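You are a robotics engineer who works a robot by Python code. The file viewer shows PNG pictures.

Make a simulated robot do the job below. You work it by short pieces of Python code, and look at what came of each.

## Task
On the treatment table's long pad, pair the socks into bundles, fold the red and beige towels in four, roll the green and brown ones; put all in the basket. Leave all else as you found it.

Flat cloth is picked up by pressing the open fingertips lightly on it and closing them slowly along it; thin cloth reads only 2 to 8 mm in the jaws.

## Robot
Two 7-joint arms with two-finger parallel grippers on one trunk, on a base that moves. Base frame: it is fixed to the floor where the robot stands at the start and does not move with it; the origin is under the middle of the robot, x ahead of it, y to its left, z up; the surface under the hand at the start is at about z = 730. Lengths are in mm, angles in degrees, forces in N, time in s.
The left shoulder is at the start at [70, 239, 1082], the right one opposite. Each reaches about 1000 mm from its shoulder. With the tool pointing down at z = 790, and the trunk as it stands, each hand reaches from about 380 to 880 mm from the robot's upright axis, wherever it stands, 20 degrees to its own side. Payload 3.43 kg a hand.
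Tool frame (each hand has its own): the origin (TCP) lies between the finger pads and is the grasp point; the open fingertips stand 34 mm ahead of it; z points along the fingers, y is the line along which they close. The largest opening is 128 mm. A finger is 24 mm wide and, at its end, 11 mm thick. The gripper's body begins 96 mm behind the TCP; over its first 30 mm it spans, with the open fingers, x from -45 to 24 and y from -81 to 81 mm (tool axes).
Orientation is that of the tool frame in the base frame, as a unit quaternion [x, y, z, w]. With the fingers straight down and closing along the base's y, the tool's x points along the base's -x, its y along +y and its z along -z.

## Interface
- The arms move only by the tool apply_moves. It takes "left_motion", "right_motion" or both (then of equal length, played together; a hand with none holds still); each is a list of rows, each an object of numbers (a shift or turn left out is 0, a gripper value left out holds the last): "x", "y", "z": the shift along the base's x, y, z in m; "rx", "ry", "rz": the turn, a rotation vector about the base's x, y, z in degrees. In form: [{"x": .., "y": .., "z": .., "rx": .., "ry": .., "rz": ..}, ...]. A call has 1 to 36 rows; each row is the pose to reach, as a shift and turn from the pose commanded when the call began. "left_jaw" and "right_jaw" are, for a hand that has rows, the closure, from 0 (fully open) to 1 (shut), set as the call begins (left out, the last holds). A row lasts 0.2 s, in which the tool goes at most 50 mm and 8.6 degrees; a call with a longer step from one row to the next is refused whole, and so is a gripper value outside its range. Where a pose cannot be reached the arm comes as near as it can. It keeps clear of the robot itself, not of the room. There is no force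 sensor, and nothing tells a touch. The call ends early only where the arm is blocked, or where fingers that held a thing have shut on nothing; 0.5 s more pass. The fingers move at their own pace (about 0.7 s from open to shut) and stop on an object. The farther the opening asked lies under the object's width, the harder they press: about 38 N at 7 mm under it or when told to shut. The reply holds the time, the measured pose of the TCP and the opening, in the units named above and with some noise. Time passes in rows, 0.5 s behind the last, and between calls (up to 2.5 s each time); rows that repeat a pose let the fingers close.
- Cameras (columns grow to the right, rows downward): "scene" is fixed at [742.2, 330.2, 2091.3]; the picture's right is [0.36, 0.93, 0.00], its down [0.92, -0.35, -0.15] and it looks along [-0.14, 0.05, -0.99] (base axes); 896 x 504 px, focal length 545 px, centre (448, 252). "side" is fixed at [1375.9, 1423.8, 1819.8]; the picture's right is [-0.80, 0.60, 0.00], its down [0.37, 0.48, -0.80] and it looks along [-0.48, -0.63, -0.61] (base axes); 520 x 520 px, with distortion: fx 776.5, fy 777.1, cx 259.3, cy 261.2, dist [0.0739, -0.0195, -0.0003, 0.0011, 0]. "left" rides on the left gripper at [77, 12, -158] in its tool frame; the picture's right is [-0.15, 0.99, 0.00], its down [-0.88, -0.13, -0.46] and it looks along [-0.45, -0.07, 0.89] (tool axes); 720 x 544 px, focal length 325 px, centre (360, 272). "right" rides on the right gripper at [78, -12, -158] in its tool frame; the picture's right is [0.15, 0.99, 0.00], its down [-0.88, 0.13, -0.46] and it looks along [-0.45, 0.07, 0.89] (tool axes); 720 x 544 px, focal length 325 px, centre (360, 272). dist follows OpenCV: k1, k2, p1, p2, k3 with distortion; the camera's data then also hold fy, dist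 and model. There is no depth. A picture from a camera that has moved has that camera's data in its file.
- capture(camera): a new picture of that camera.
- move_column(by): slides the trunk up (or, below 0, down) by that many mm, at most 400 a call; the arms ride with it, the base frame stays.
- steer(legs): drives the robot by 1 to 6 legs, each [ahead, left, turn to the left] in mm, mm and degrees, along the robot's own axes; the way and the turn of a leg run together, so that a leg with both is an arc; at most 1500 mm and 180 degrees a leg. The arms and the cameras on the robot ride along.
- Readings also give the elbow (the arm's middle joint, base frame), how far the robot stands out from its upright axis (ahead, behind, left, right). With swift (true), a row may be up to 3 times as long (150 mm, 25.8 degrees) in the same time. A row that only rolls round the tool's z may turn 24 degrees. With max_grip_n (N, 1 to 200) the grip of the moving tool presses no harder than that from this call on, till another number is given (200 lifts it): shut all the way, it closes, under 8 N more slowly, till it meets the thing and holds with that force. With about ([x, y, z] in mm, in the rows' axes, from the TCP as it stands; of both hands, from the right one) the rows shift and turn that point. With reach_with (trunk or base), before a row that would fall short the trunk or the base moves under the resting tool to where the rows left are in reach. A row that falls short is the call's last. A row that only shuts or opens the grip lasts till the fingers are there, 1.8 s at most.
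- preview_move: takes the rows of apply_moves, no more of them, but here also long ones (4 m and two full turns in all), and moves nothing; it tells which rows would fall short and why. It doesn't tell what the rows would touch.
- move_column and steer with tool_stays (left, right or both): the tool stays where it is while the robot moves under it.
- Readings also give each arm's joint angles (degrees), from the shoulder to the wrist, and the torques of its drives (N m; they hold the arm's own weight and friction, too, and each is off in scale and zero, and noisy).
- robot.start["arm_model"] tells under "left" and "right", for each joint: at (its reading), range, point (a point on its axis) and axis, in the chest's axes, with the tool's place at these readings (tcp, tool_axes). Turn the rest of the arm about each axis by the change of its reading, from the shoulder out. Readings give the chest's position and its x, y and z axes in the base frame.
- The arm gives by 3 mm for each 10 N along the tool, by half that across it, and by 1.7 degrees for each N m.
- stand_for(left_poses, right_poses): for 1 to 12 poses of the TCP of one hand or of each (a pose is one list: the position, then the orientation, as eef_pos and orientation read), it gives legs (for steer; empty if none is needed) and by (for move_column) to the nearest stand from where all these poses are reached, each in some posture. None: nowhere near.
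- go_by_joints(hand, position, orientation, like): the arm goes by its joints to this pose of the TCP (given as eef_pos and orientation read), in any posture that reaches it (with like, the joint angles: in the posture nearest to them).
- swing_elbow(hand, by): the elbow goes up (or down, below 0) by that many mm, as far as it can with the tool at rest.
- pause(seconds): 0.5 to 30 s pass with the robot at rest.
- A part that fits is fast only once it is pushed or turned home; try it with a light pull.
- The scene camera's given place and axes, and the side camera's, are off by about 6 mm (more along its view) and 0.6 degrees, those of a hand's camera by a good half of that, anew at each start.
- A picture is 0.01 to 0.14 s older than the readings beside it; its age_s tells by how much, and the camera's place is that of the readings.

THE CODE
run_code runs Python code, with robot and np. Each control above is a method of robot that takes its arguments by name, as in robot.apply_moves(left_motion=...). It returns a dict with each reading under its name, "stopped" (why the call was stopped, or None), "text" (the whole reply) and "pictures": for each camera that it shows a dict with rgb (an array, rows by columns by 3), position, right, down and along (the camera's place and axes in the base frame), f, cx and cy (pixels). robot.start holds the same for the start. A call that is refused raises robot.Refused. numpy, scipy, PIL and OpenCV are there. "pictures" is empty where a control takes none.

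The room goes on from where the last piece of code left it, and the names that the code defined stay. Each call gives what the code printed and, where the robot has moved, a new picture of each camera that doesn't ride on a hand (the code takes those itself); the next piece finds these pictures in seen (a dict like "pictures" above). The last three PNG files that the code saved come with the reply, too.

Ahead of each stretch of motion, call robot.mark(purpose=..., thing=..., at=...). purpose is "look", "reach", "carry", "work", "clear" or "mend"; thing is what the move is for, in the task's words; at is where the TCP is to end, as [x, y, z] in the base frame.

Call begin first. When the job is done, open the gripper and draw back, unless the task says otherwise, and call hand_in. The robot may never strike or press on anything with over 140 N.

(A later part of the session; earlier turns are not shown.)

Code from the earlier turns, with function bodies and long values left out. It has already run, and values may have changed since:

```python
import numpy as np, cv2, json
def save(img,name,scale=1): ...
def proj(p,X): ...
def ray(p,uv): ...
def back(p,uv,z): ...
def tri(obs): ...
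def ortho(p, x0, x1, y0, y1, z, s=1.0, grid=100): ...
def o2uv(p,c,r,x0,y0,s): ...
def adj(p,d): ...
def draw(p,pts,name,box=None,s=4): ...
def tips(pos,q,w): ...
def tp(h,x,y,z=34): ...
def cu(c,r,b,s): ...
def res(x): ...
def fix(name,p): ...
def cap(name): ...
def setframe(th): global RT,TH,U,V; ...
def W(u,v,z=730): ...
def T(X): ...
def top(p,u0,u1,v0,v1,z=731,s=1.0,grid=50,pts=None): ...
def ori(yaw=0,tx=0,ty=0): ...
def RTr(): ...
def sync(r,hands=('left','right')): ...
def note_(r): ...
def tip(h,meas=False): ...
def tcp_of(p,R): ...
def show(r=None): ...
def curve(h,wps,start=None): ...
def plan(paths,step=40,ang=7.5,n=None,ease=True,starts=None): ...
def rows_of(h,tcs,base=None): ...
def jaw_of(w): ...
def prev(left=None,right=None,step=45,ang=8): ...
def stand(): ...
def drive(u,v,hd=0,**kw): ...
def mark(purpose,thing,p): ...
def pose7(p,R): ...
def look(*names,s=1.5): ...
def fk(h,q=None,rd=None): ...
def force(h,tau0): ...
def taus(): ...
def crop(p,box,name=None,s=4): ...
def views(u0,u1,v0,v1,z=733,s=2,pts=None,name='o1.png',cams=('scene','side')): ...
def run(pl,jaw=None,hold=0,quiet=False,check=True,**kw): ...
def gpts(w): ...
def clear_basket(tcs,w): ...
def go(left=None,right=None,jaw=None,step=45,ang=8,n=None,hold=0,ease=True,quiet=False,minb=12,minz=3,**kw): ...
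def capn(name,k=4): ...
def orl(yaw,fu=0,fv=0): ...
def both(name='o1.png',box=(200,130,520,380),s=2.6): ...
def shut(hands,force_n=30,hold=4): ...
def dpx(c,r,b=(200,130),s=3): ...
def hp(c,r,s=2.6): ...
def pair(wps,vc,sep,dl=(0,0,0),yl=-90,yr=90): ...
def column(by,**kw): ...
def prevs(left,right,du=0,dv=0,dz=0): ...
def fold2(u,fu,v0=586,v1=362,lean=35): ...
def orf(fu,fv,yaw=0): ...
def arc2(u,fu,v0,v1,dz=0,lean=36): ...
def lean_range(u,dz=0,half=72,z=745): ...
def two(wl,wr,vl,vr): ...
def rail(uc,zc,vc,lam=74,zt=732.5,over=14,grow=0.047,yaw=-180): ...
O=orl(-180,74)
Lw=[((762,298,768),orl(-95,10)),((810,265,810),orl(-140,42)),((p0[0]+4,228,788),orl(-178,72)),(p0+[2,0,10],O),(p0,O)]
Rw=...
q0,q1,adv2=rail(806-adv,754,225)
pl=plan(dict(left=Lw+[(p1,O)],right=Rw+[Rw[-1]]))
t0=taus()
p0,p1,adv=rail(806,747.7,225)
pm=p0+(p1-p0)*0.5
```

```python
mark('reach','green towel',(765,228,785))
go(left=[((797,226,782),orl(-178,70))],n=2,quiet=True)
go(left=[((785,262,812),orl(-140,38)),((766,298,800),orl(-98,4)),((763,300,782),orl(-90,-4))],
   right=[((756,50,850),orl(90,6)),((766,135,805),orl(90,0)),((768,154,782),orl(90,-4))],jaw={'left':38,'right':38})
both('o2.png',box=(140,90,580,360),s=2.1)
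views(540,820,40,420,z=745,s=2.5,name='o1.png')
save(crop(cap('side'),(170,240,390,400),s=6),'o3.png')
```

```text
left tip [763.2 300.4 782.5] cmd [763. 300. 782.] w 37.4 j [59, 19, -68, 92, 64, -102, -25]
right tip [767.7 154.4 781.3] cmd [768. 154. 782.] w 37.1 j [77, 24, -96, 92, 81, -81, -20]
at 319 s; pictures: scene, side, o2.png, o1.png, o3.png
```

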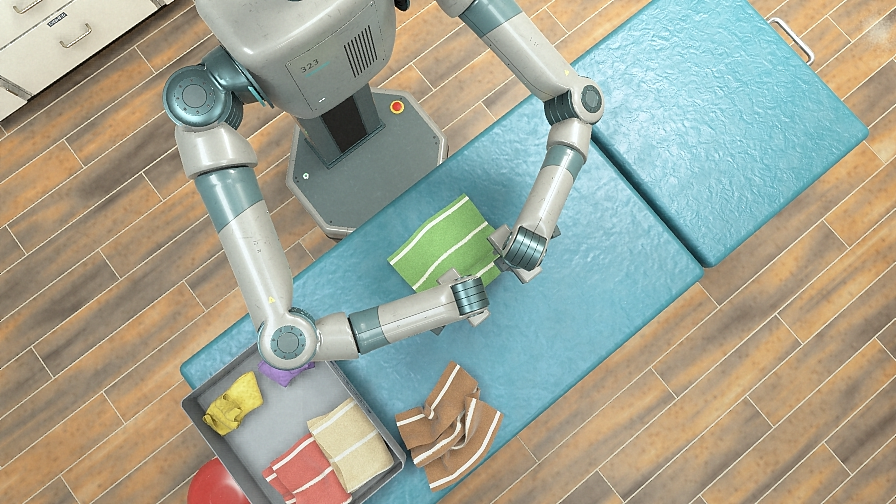

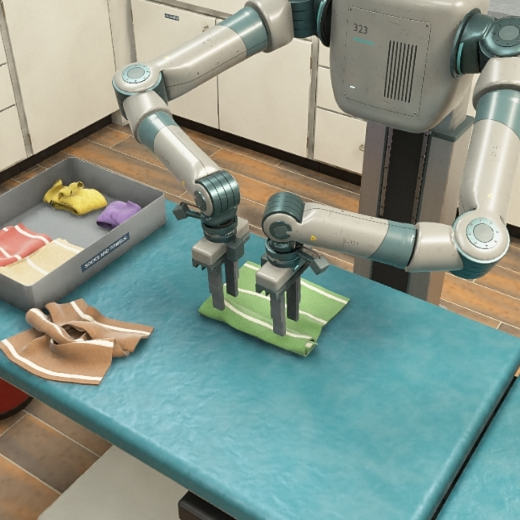

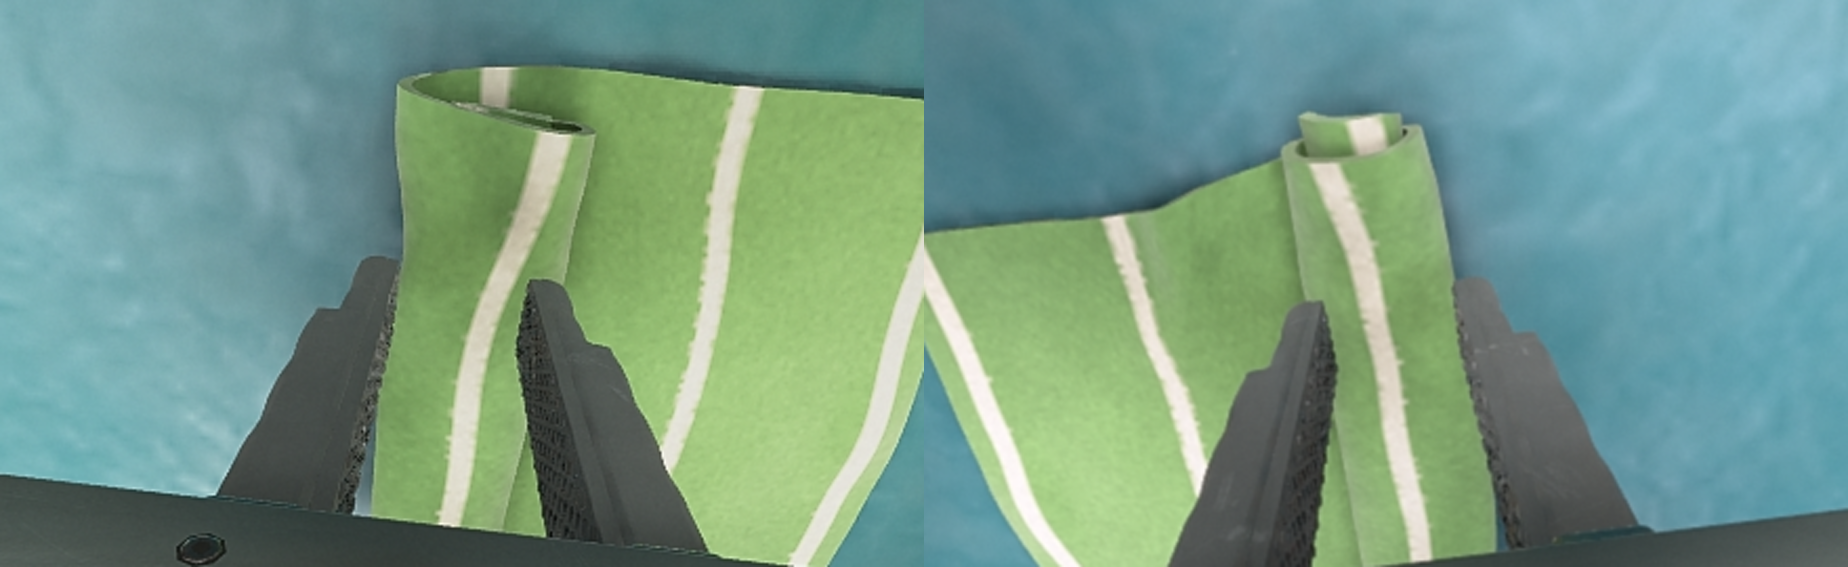

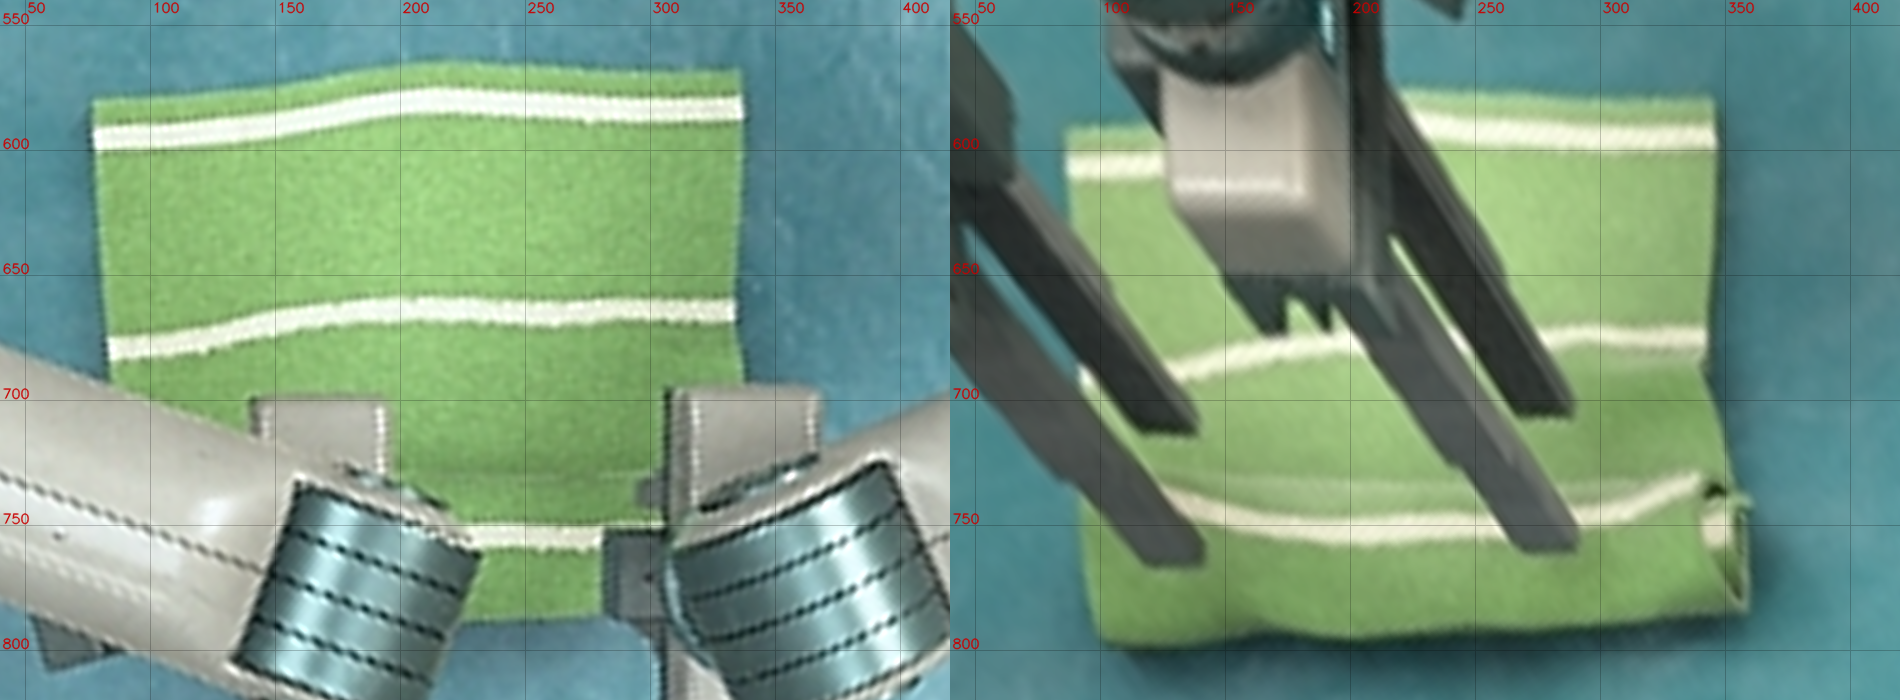

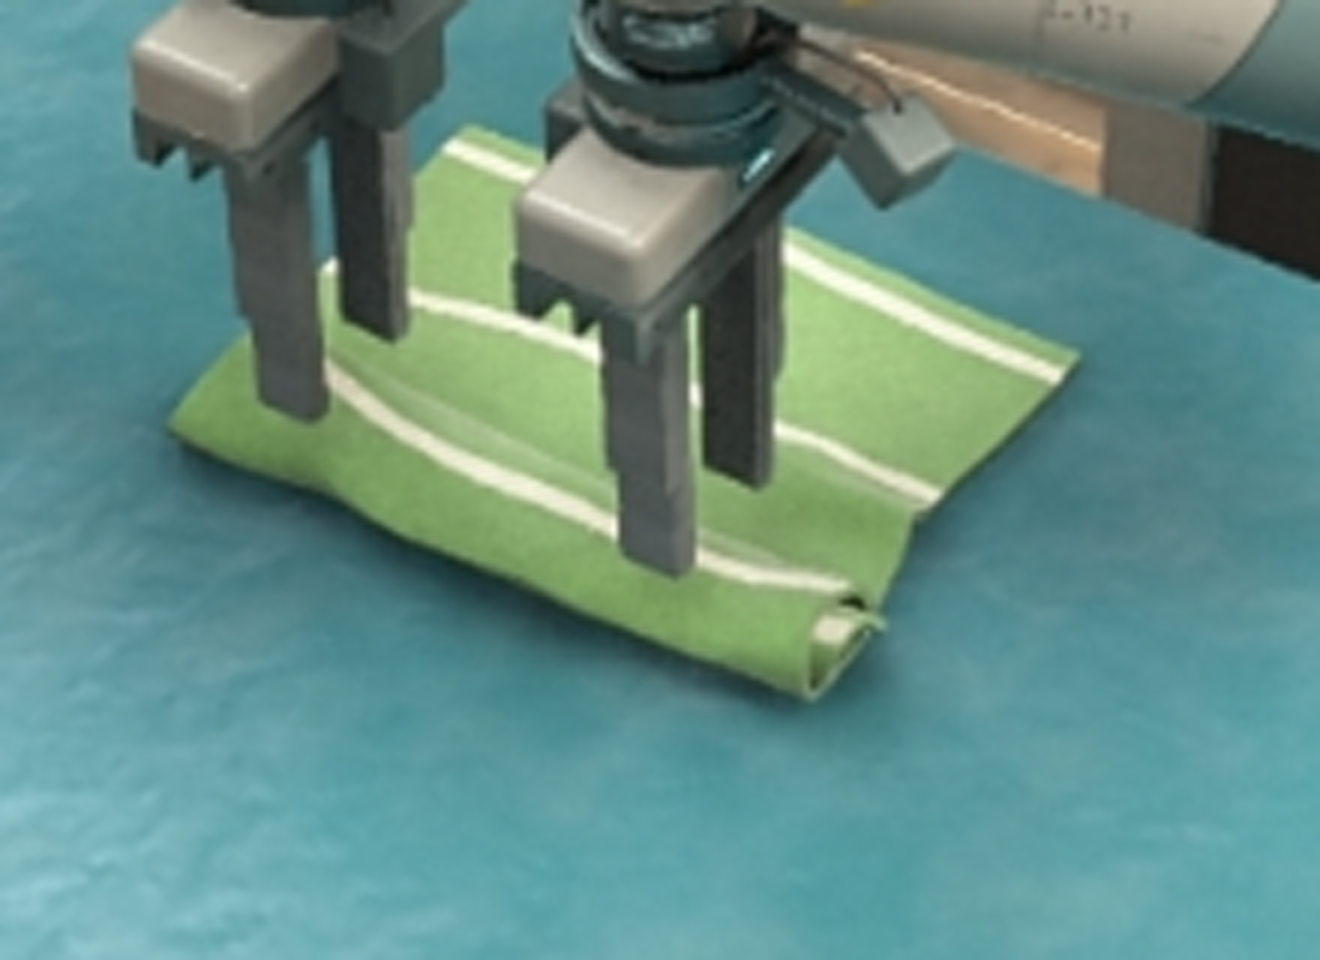

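```python
mark('reach','green towel',(773,228,736))
go(**two([(771,760,-9),(771,735.5,-9)],[(774,760,-9),(774,735.5,-9)],298,152),jaw={'left':45,'right':45},step=20)
both('o1.png',box=(140,110,580,380),s=2.1)
mark('work','green towel',(773,228,736))
shut(['left','right'])
both('o2.png',box=(140,110,580,380),s=2.1)
save(crop(cap('side'),(170,240,390,400),s=6),'o3.png')
```

```text
left tip [771.4 298.6 738.2] cmd [771.  298.  735.5] w 44.5 j [58, 16, -69, 80, 66, -99, -32]
right tip [773.9 151.7 737.3] cmd [774.  152.  735.5] w 45.2 j [74, 21, -97, 82, 85, -80, -28]
left tip [772.  297.9 741.1] cmd [771.  298.  735.5] w 10.1 j [58, 16, -69, 81, 66, -99, -32]
right tip [775.  153.  739.8] cmd [774.  152.  735.5] w 12.1 j [74, 21, -97, 82, 85, -80, -29]
at 322 s; pictures: scene, side, o1.png, o2.png, o3.png
```

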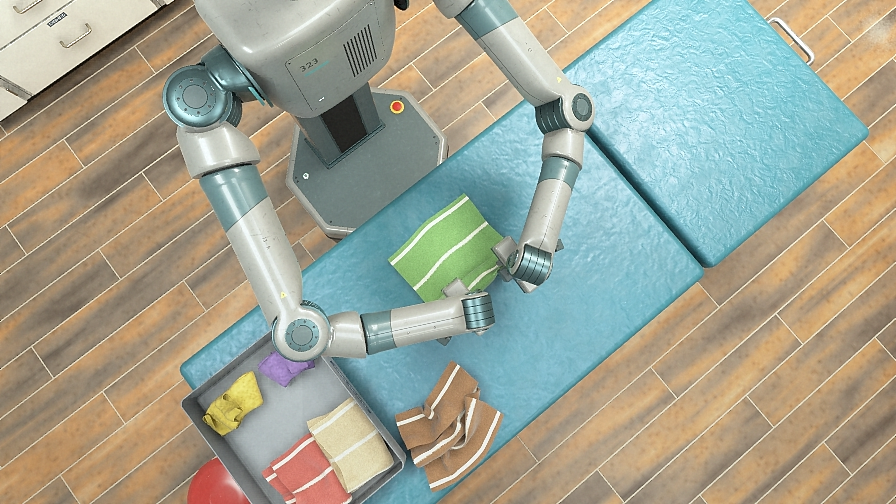

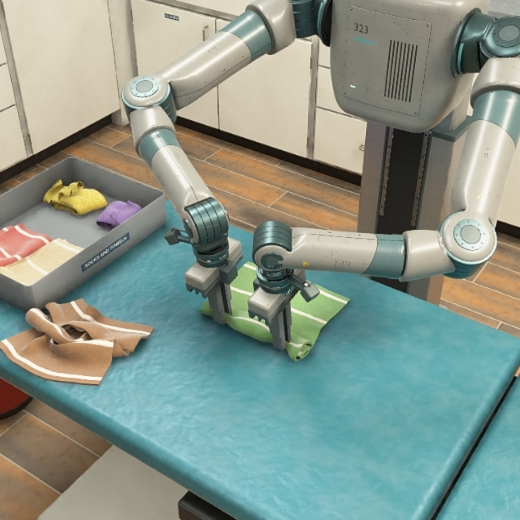

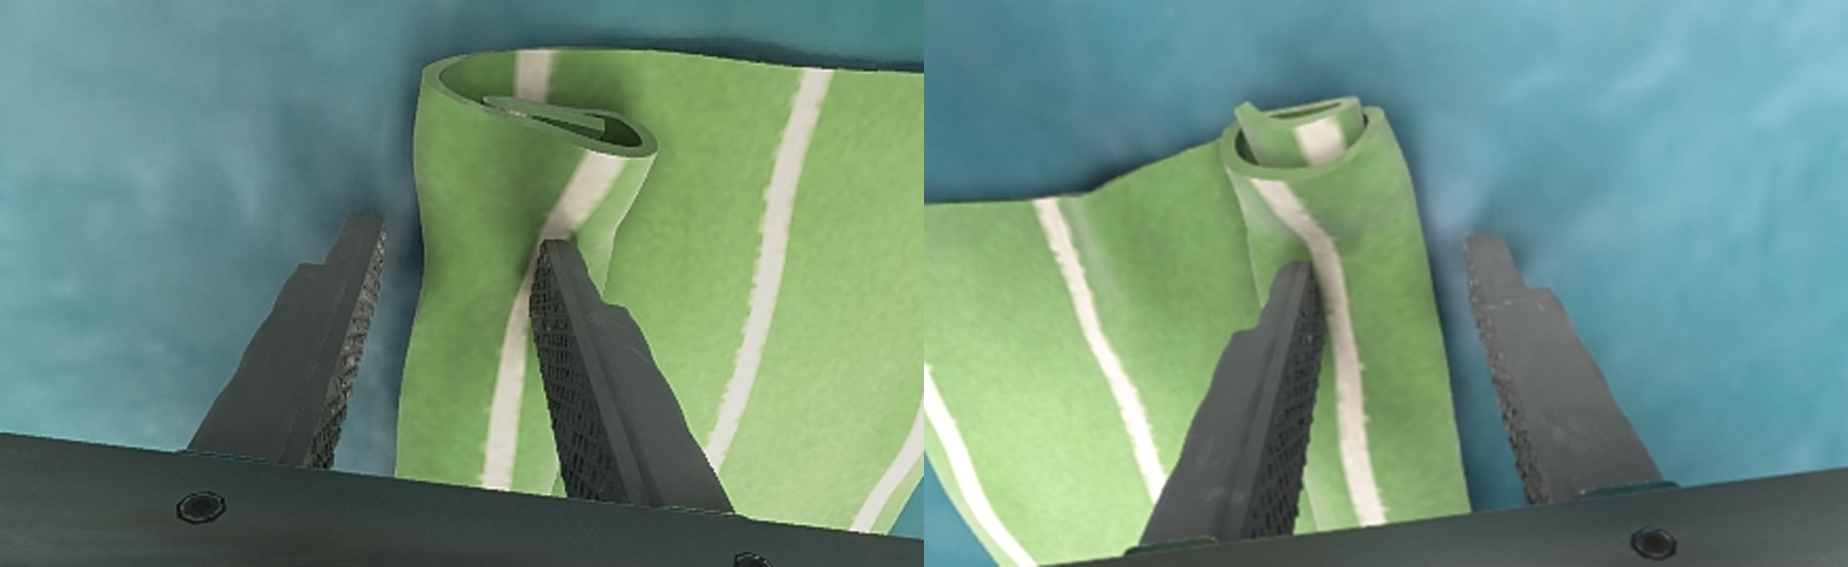

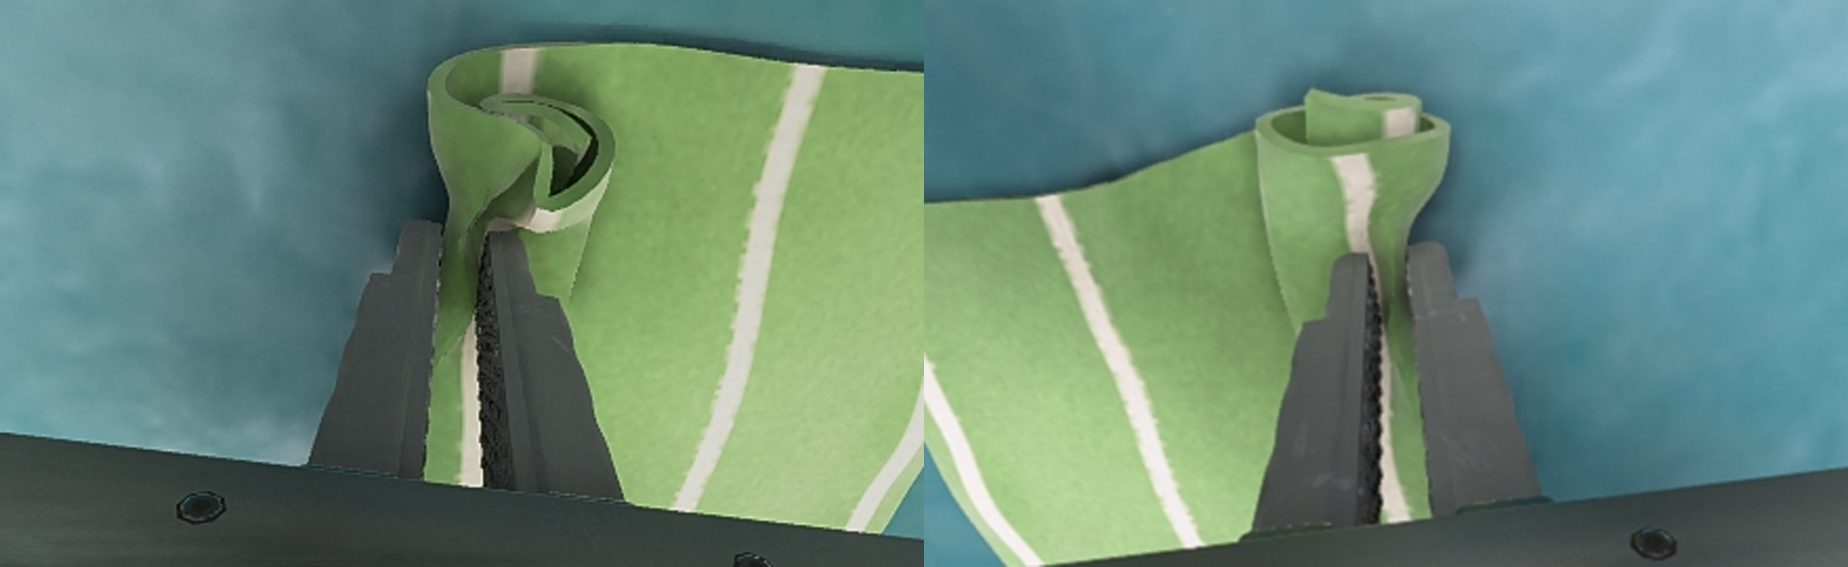

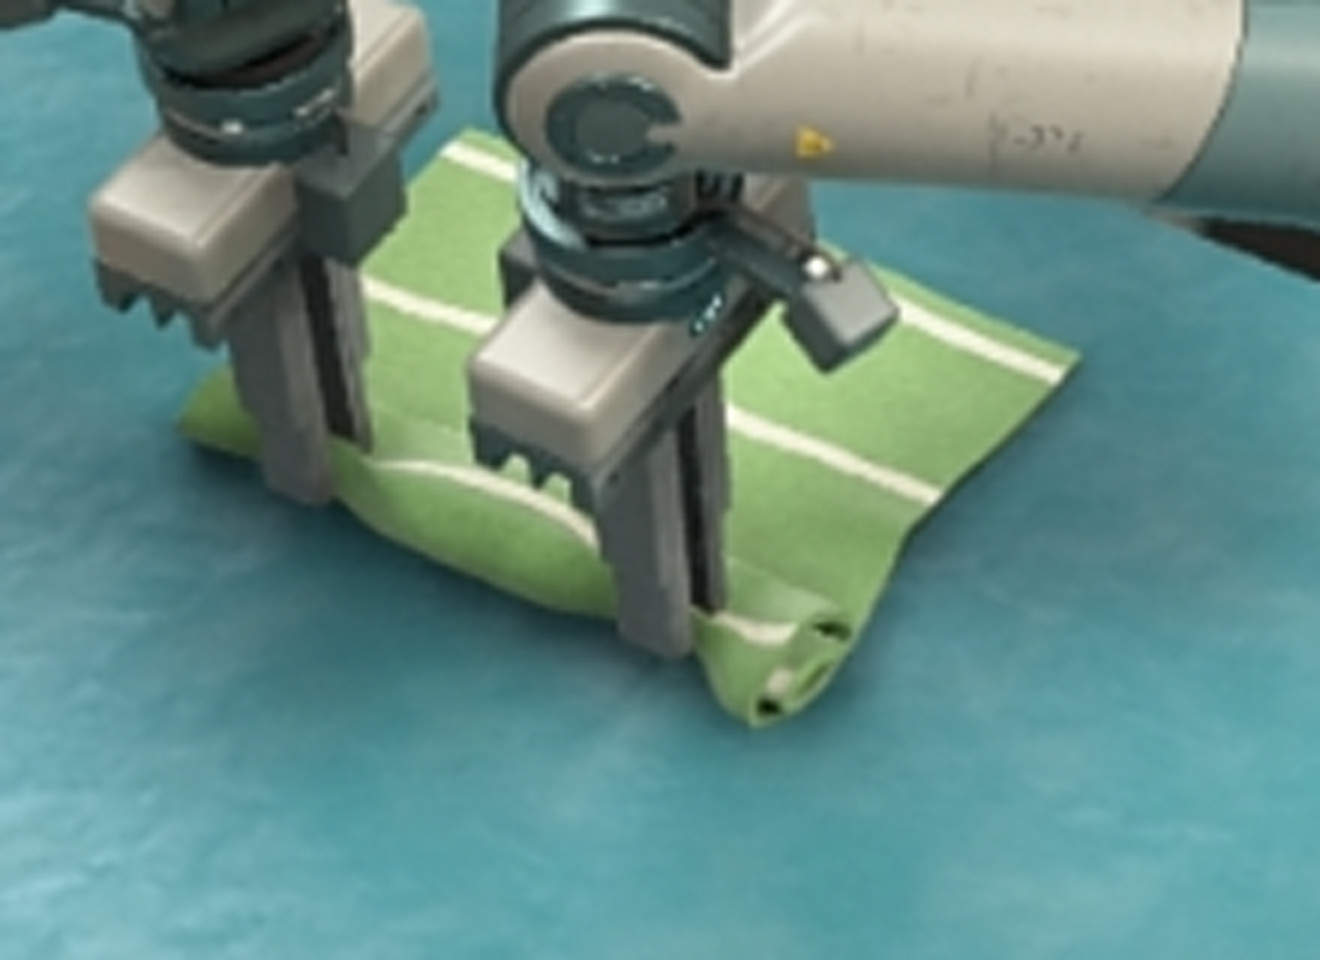

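```python
mark('work','green towel',(720,225,755))
w=[(769,754,4),(753,765,24),(735,763,39),(720,755,50)]
go(**two(w,[(a+2,b,c) for a,b,c in w],298,152),step=30,ang=8)
both('o2.png',box=(200,110,540,330),s=2.7)
views(540,820,40,420,z=745,s=2.5,name='o1.png')
save(crop(cap('side'),(170,240,390,400),s=6),'o3.png')
```

```text
left tip [719.9 298.4 755.6] cmd [720. 298. 755.] w 5.5 j [44, 26, -91, 124, -6, -98, 0]
right tip [721.7 151.9 754.7] cmd [722. 152. 755.] w 5.9 j [65, 26, -116, 125, 3, -96, 23]
at 324 s; pictures: scene, side, o2.png, o1.png, o3.png
```

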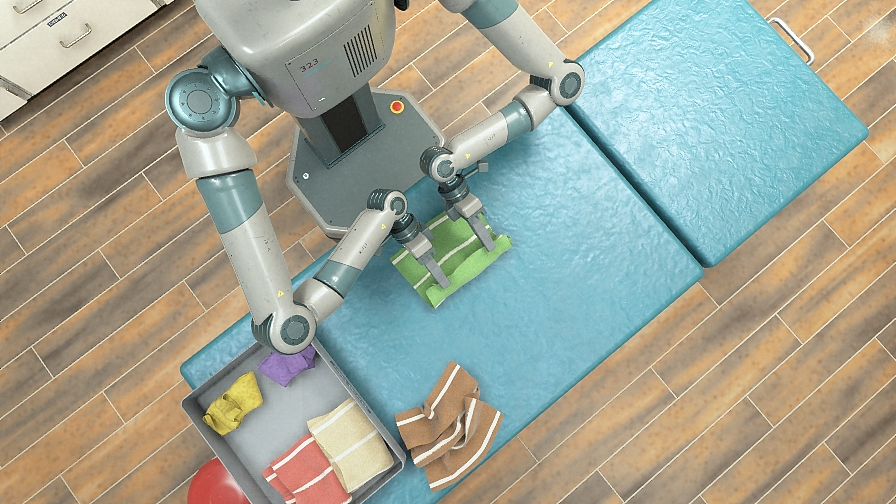

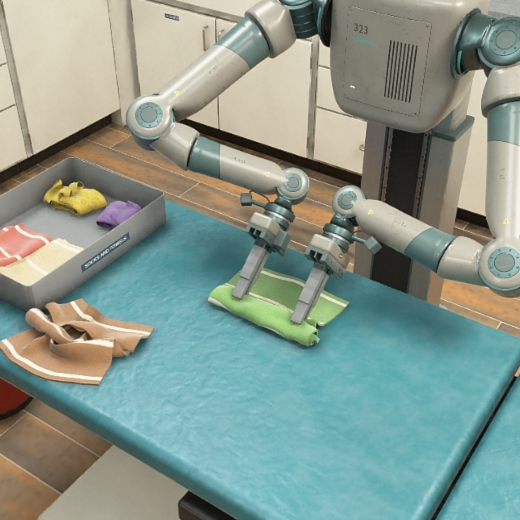

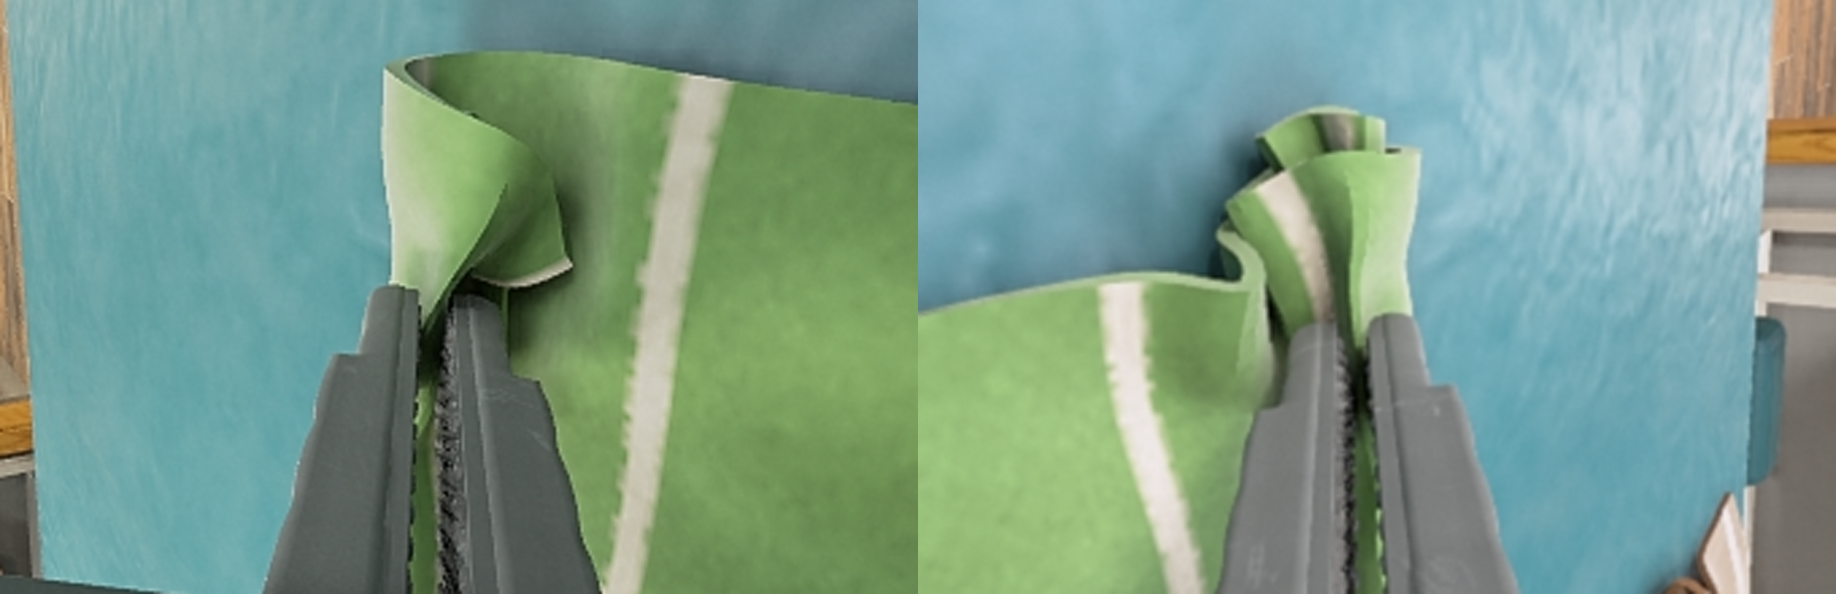

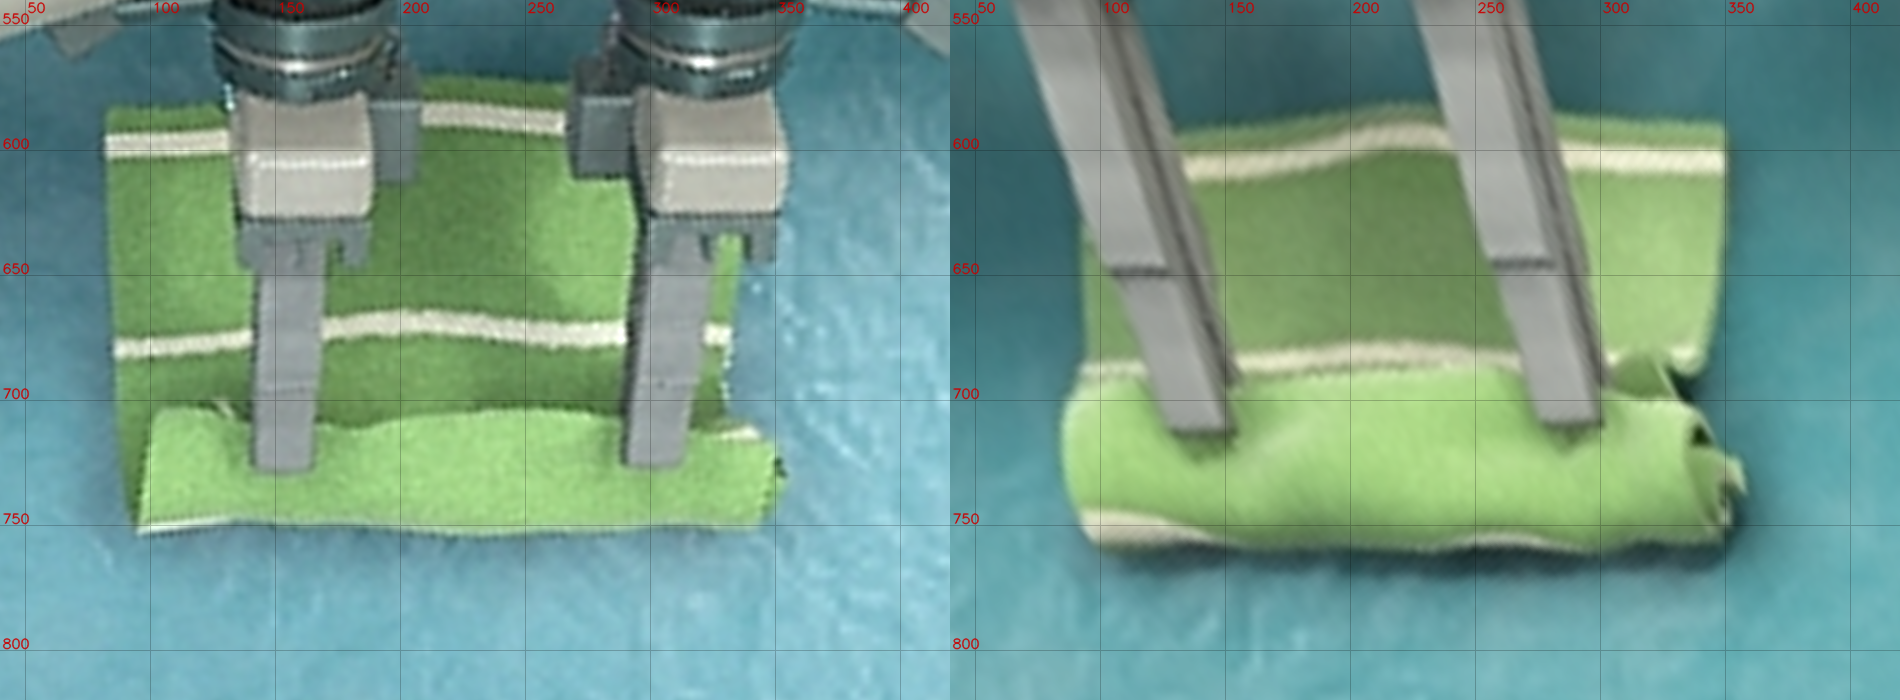

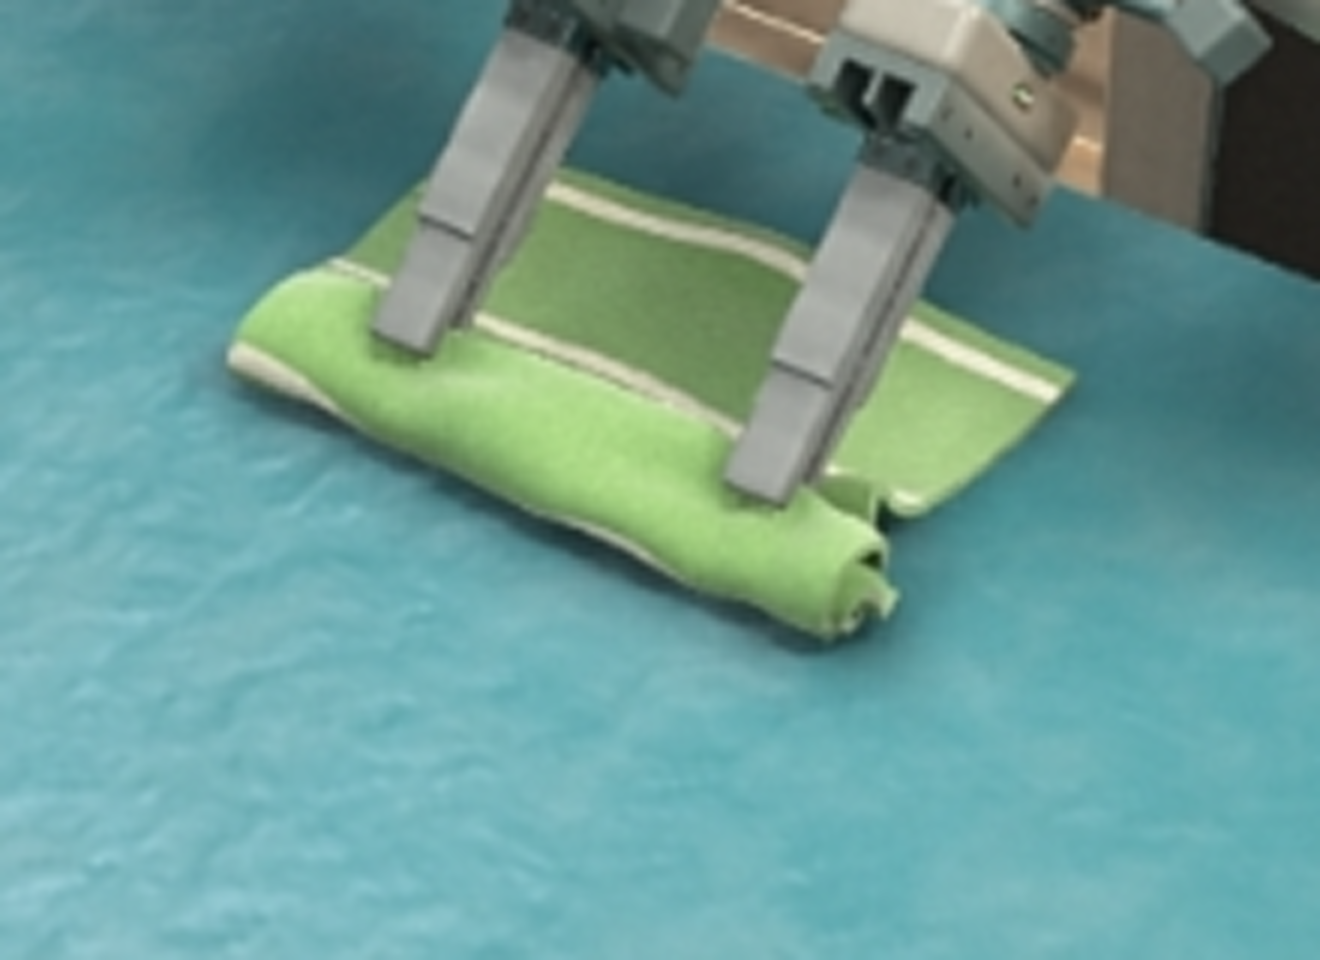

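```python
show()
mark('clear','green towel',(712,225,790))
go(**two([(719,755,48)],[(721,755,48)],298,152),n=1,hold=1,jaw={'left':21,'right':21},quiet=True)
go(**two([(709,761,40),(703,775,28),(712,795,10)],[(710,761,40),(703,775,28),(712,795,10)],296,152),step=20)
both('o2.png',box=(140,110,580,380),s=2.1)
views(540,820,40,420,z=745,s=2.5,name='o1.png')
save(crop(cap('side'),(170,240,390,400),s=6),'o3.png')
```

```text
left tip [719.9 298.4 755.6] cmd [720. 298. 755.] w 5.5 j [44, 26, -91, 124, -6, -98, 0]
right tip [721.7 151.9 754.7] cmd [722. 152. 755.] w 5.9 j [65, 26, -116, 125, 3, -96, 23]
left tip [712.1 296.1 795.9] cmd [712. 296. 795.] w 20.7 j [57, 24, -73, 114, 53, -102, -10]
right tip [711.6 152.1 794.8] cmd [712. 152. 795.] w 21.1 j [78, 29, -99, 116, 63, -82, 1]
at 327 s; pictures: scene, side, o2.png, o1.png, o3.png
```

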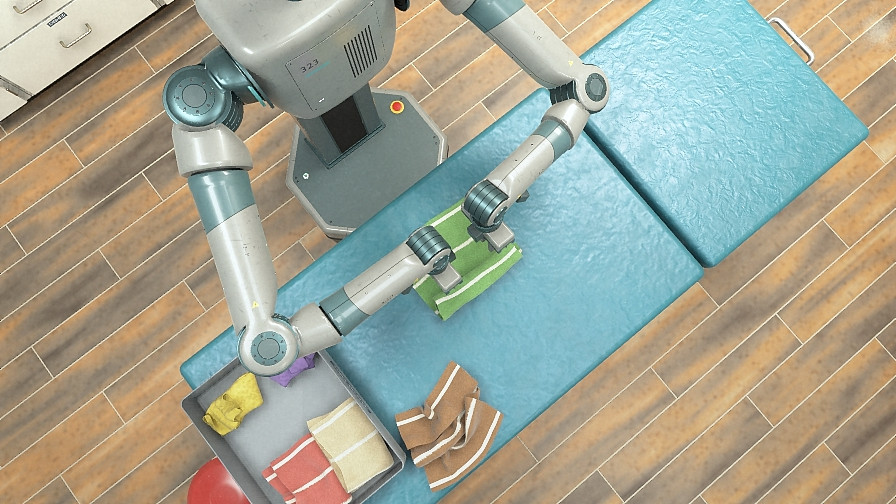

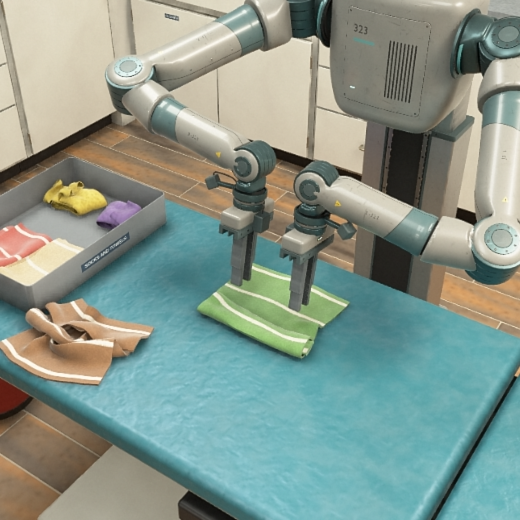

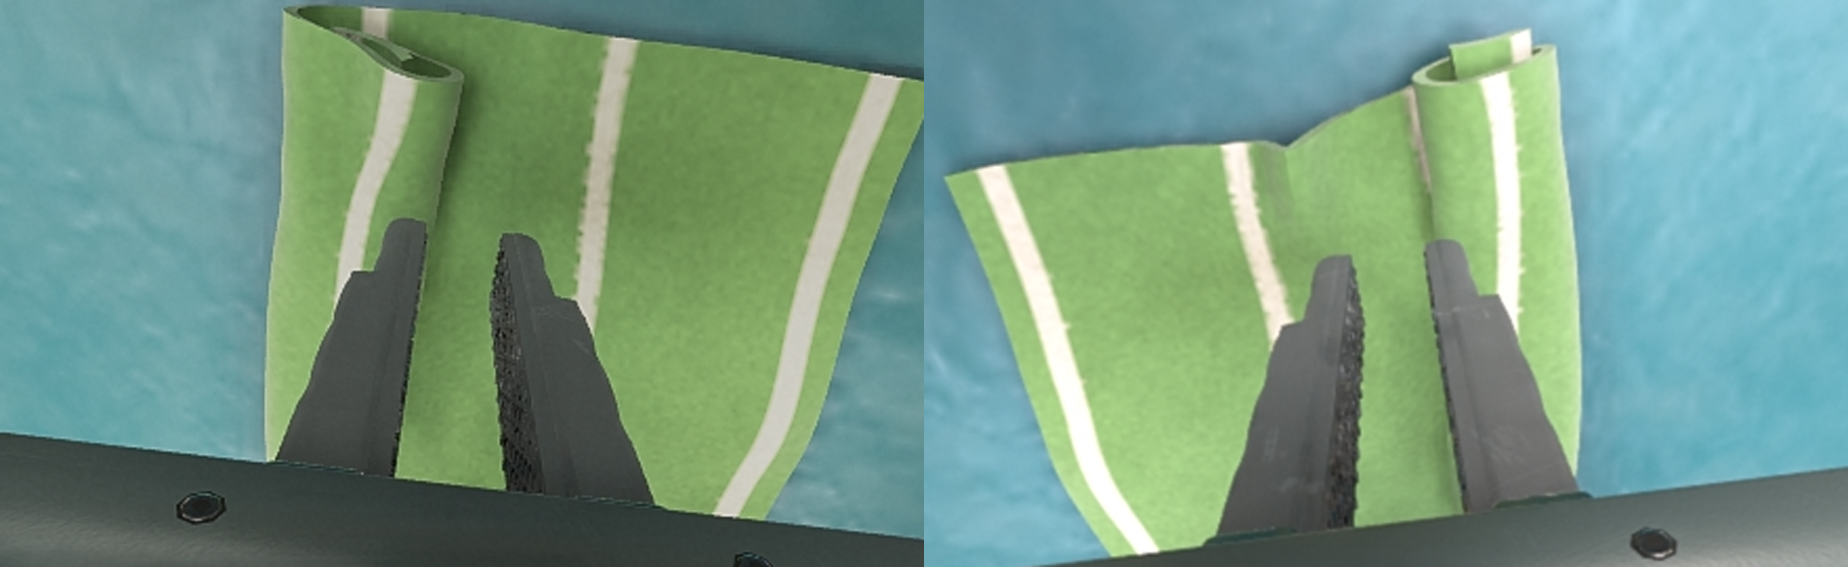

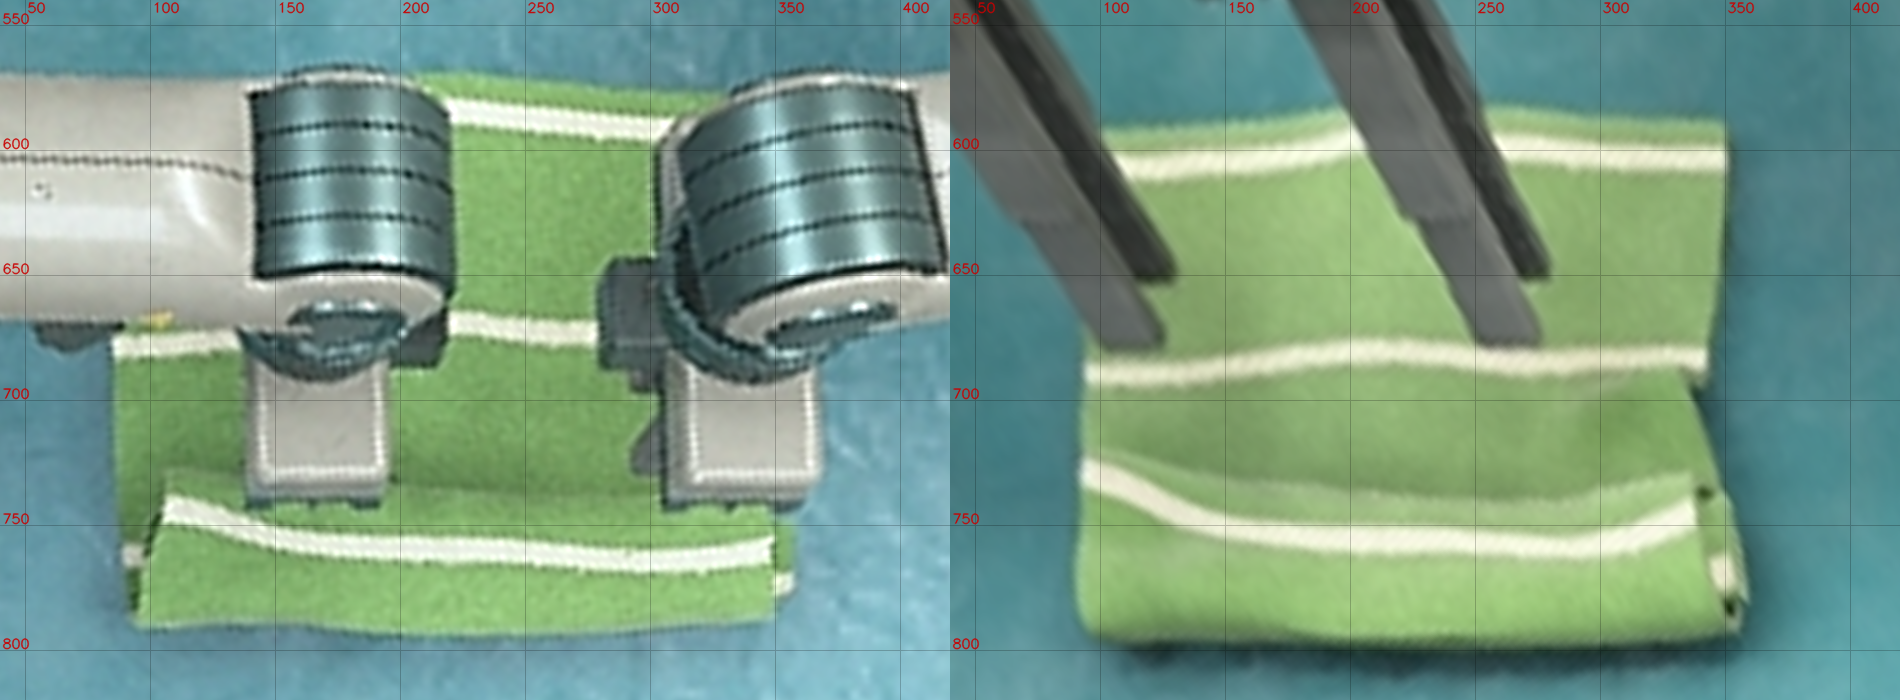

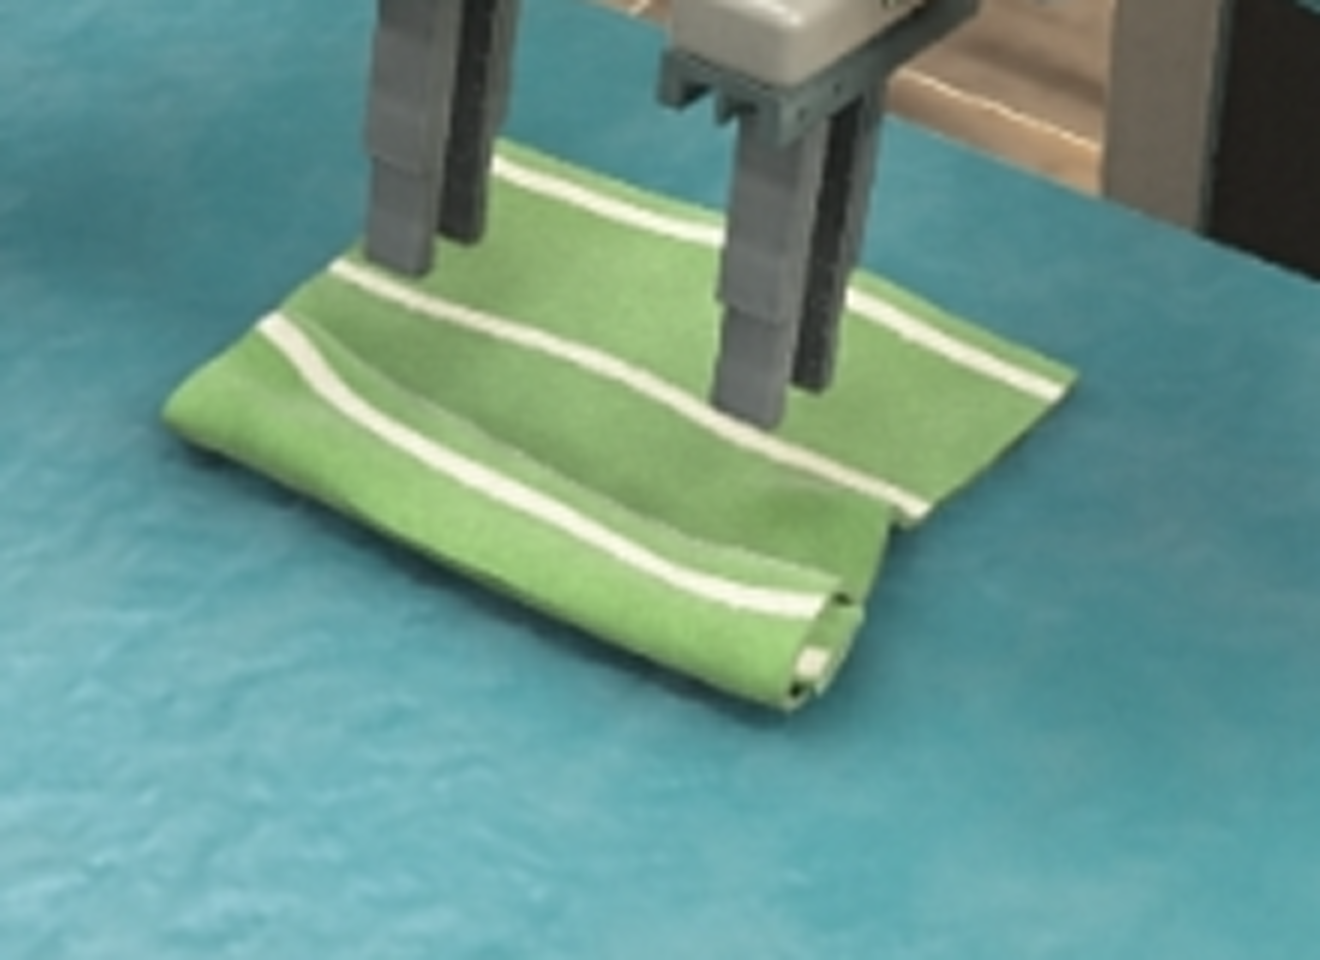

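```python
def Etip(E,lam,w):
    a=np.radians(lam); return (E[0]-w/2*np.cos(a),E[1]-w/2*np.sin(a),lam)
def fliparc(front,back_,h,w=70,lam0=-28,lam1=2,end=170,pen=7):
    r=h/2; C=np.array([front+r,733+r]); R0=back_-C[0]-pen
    out=[]
    for th in (30,60,90,120,150,end):
        R=R0-1.0 if th==30 else R0-2.5; a=np.radians(th-15)
        E=C+[-r*np.radians(th),0]+R*np.array([np.cos(a),np.sin(a)])
        out.append(Etip(E,lam0+(lam1-lam0)*np.clip((th-30)/(end-30),0,1),w))
    return [Etip((back_-pen,736.5),lam0,w)]+out
def flipin(back_,w=70,lam0=-28): return [Etip((back_+6,785),lam0+6,w),Etip((back_+10,755),lam0,w),Etip((back_+6,736.5),lam0,w)]
AL,AR=flipin(792),flipin(790); FL,FR=fliparc(737,792,22),fliparc(733,789,22)
print(np.round(FL)); 
prev(**two(AL+FL,AR+FR,294,154))
```

```text
[[754. 753. -28.]
 [746. 770. -28.]
 [728. 781. -22.]
 [706. 786. -15.]
 [681. 783.  -9.]
 [660. 770.  -2.]
 [649. 757.   2.]]
12 rows; every row is in reach
at 327 s; pictures: scene, side
```

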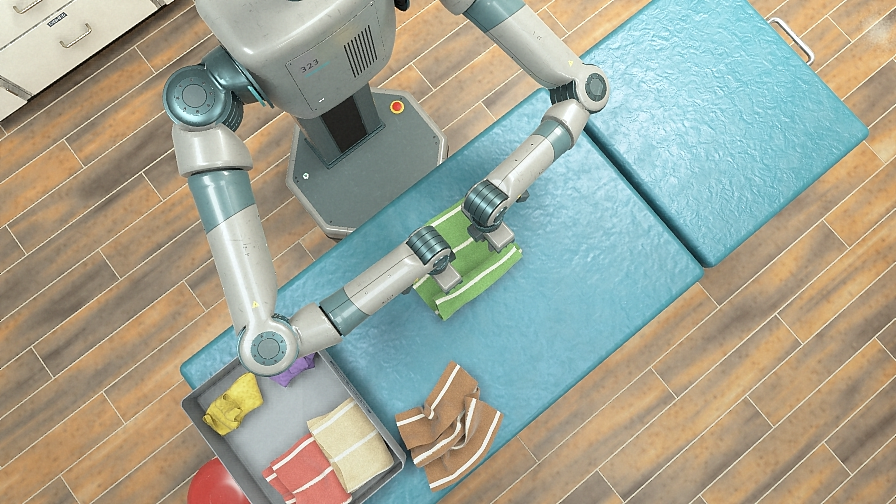

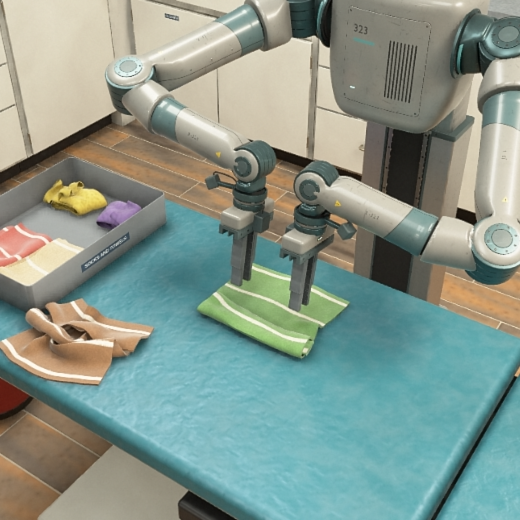

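```python
mark('reach','green towel',(767,224,753))
go(**two(AL,AR,294,154),jaw={'left':70,'right':70},step=30)
both('o1.png',box=(140,110,580,380),s=2.1)
mark('work','green towel',(727,224,781))
go(**two(FL[:3],FR[:3],294,154),step=11)
both('o2.png',box=(140,110,580,380),s=2.1)
save(crop(cap('side'),(170,240,390,400),s=6),'o3.png')
```

```text
left tip [767.9 294.2 753.1] cmd [767.1 294.  752.9] w 69.4 j [66, 9, -76, 56, 85, -104, -43]
right tip [764.3 153.6 752.1] cmd [765.1 154.  752.9] w 69.8 j [73, 14, -94, 61, 100, -94, -43]
left tip [729.3 294.5 781.7] cmd [728.3 294.  781.3] w 69.4 j [67, 17, -79, 79, 86, -100, -28]
right tip [724.9 153.7 781.5] cmd [725. 154. 782.] w 69.8 j [76, 21, -94, 83, 97, -89, -29]
at 332 s; pictures: scene, side, o1.png, o2.png, o3.png
```

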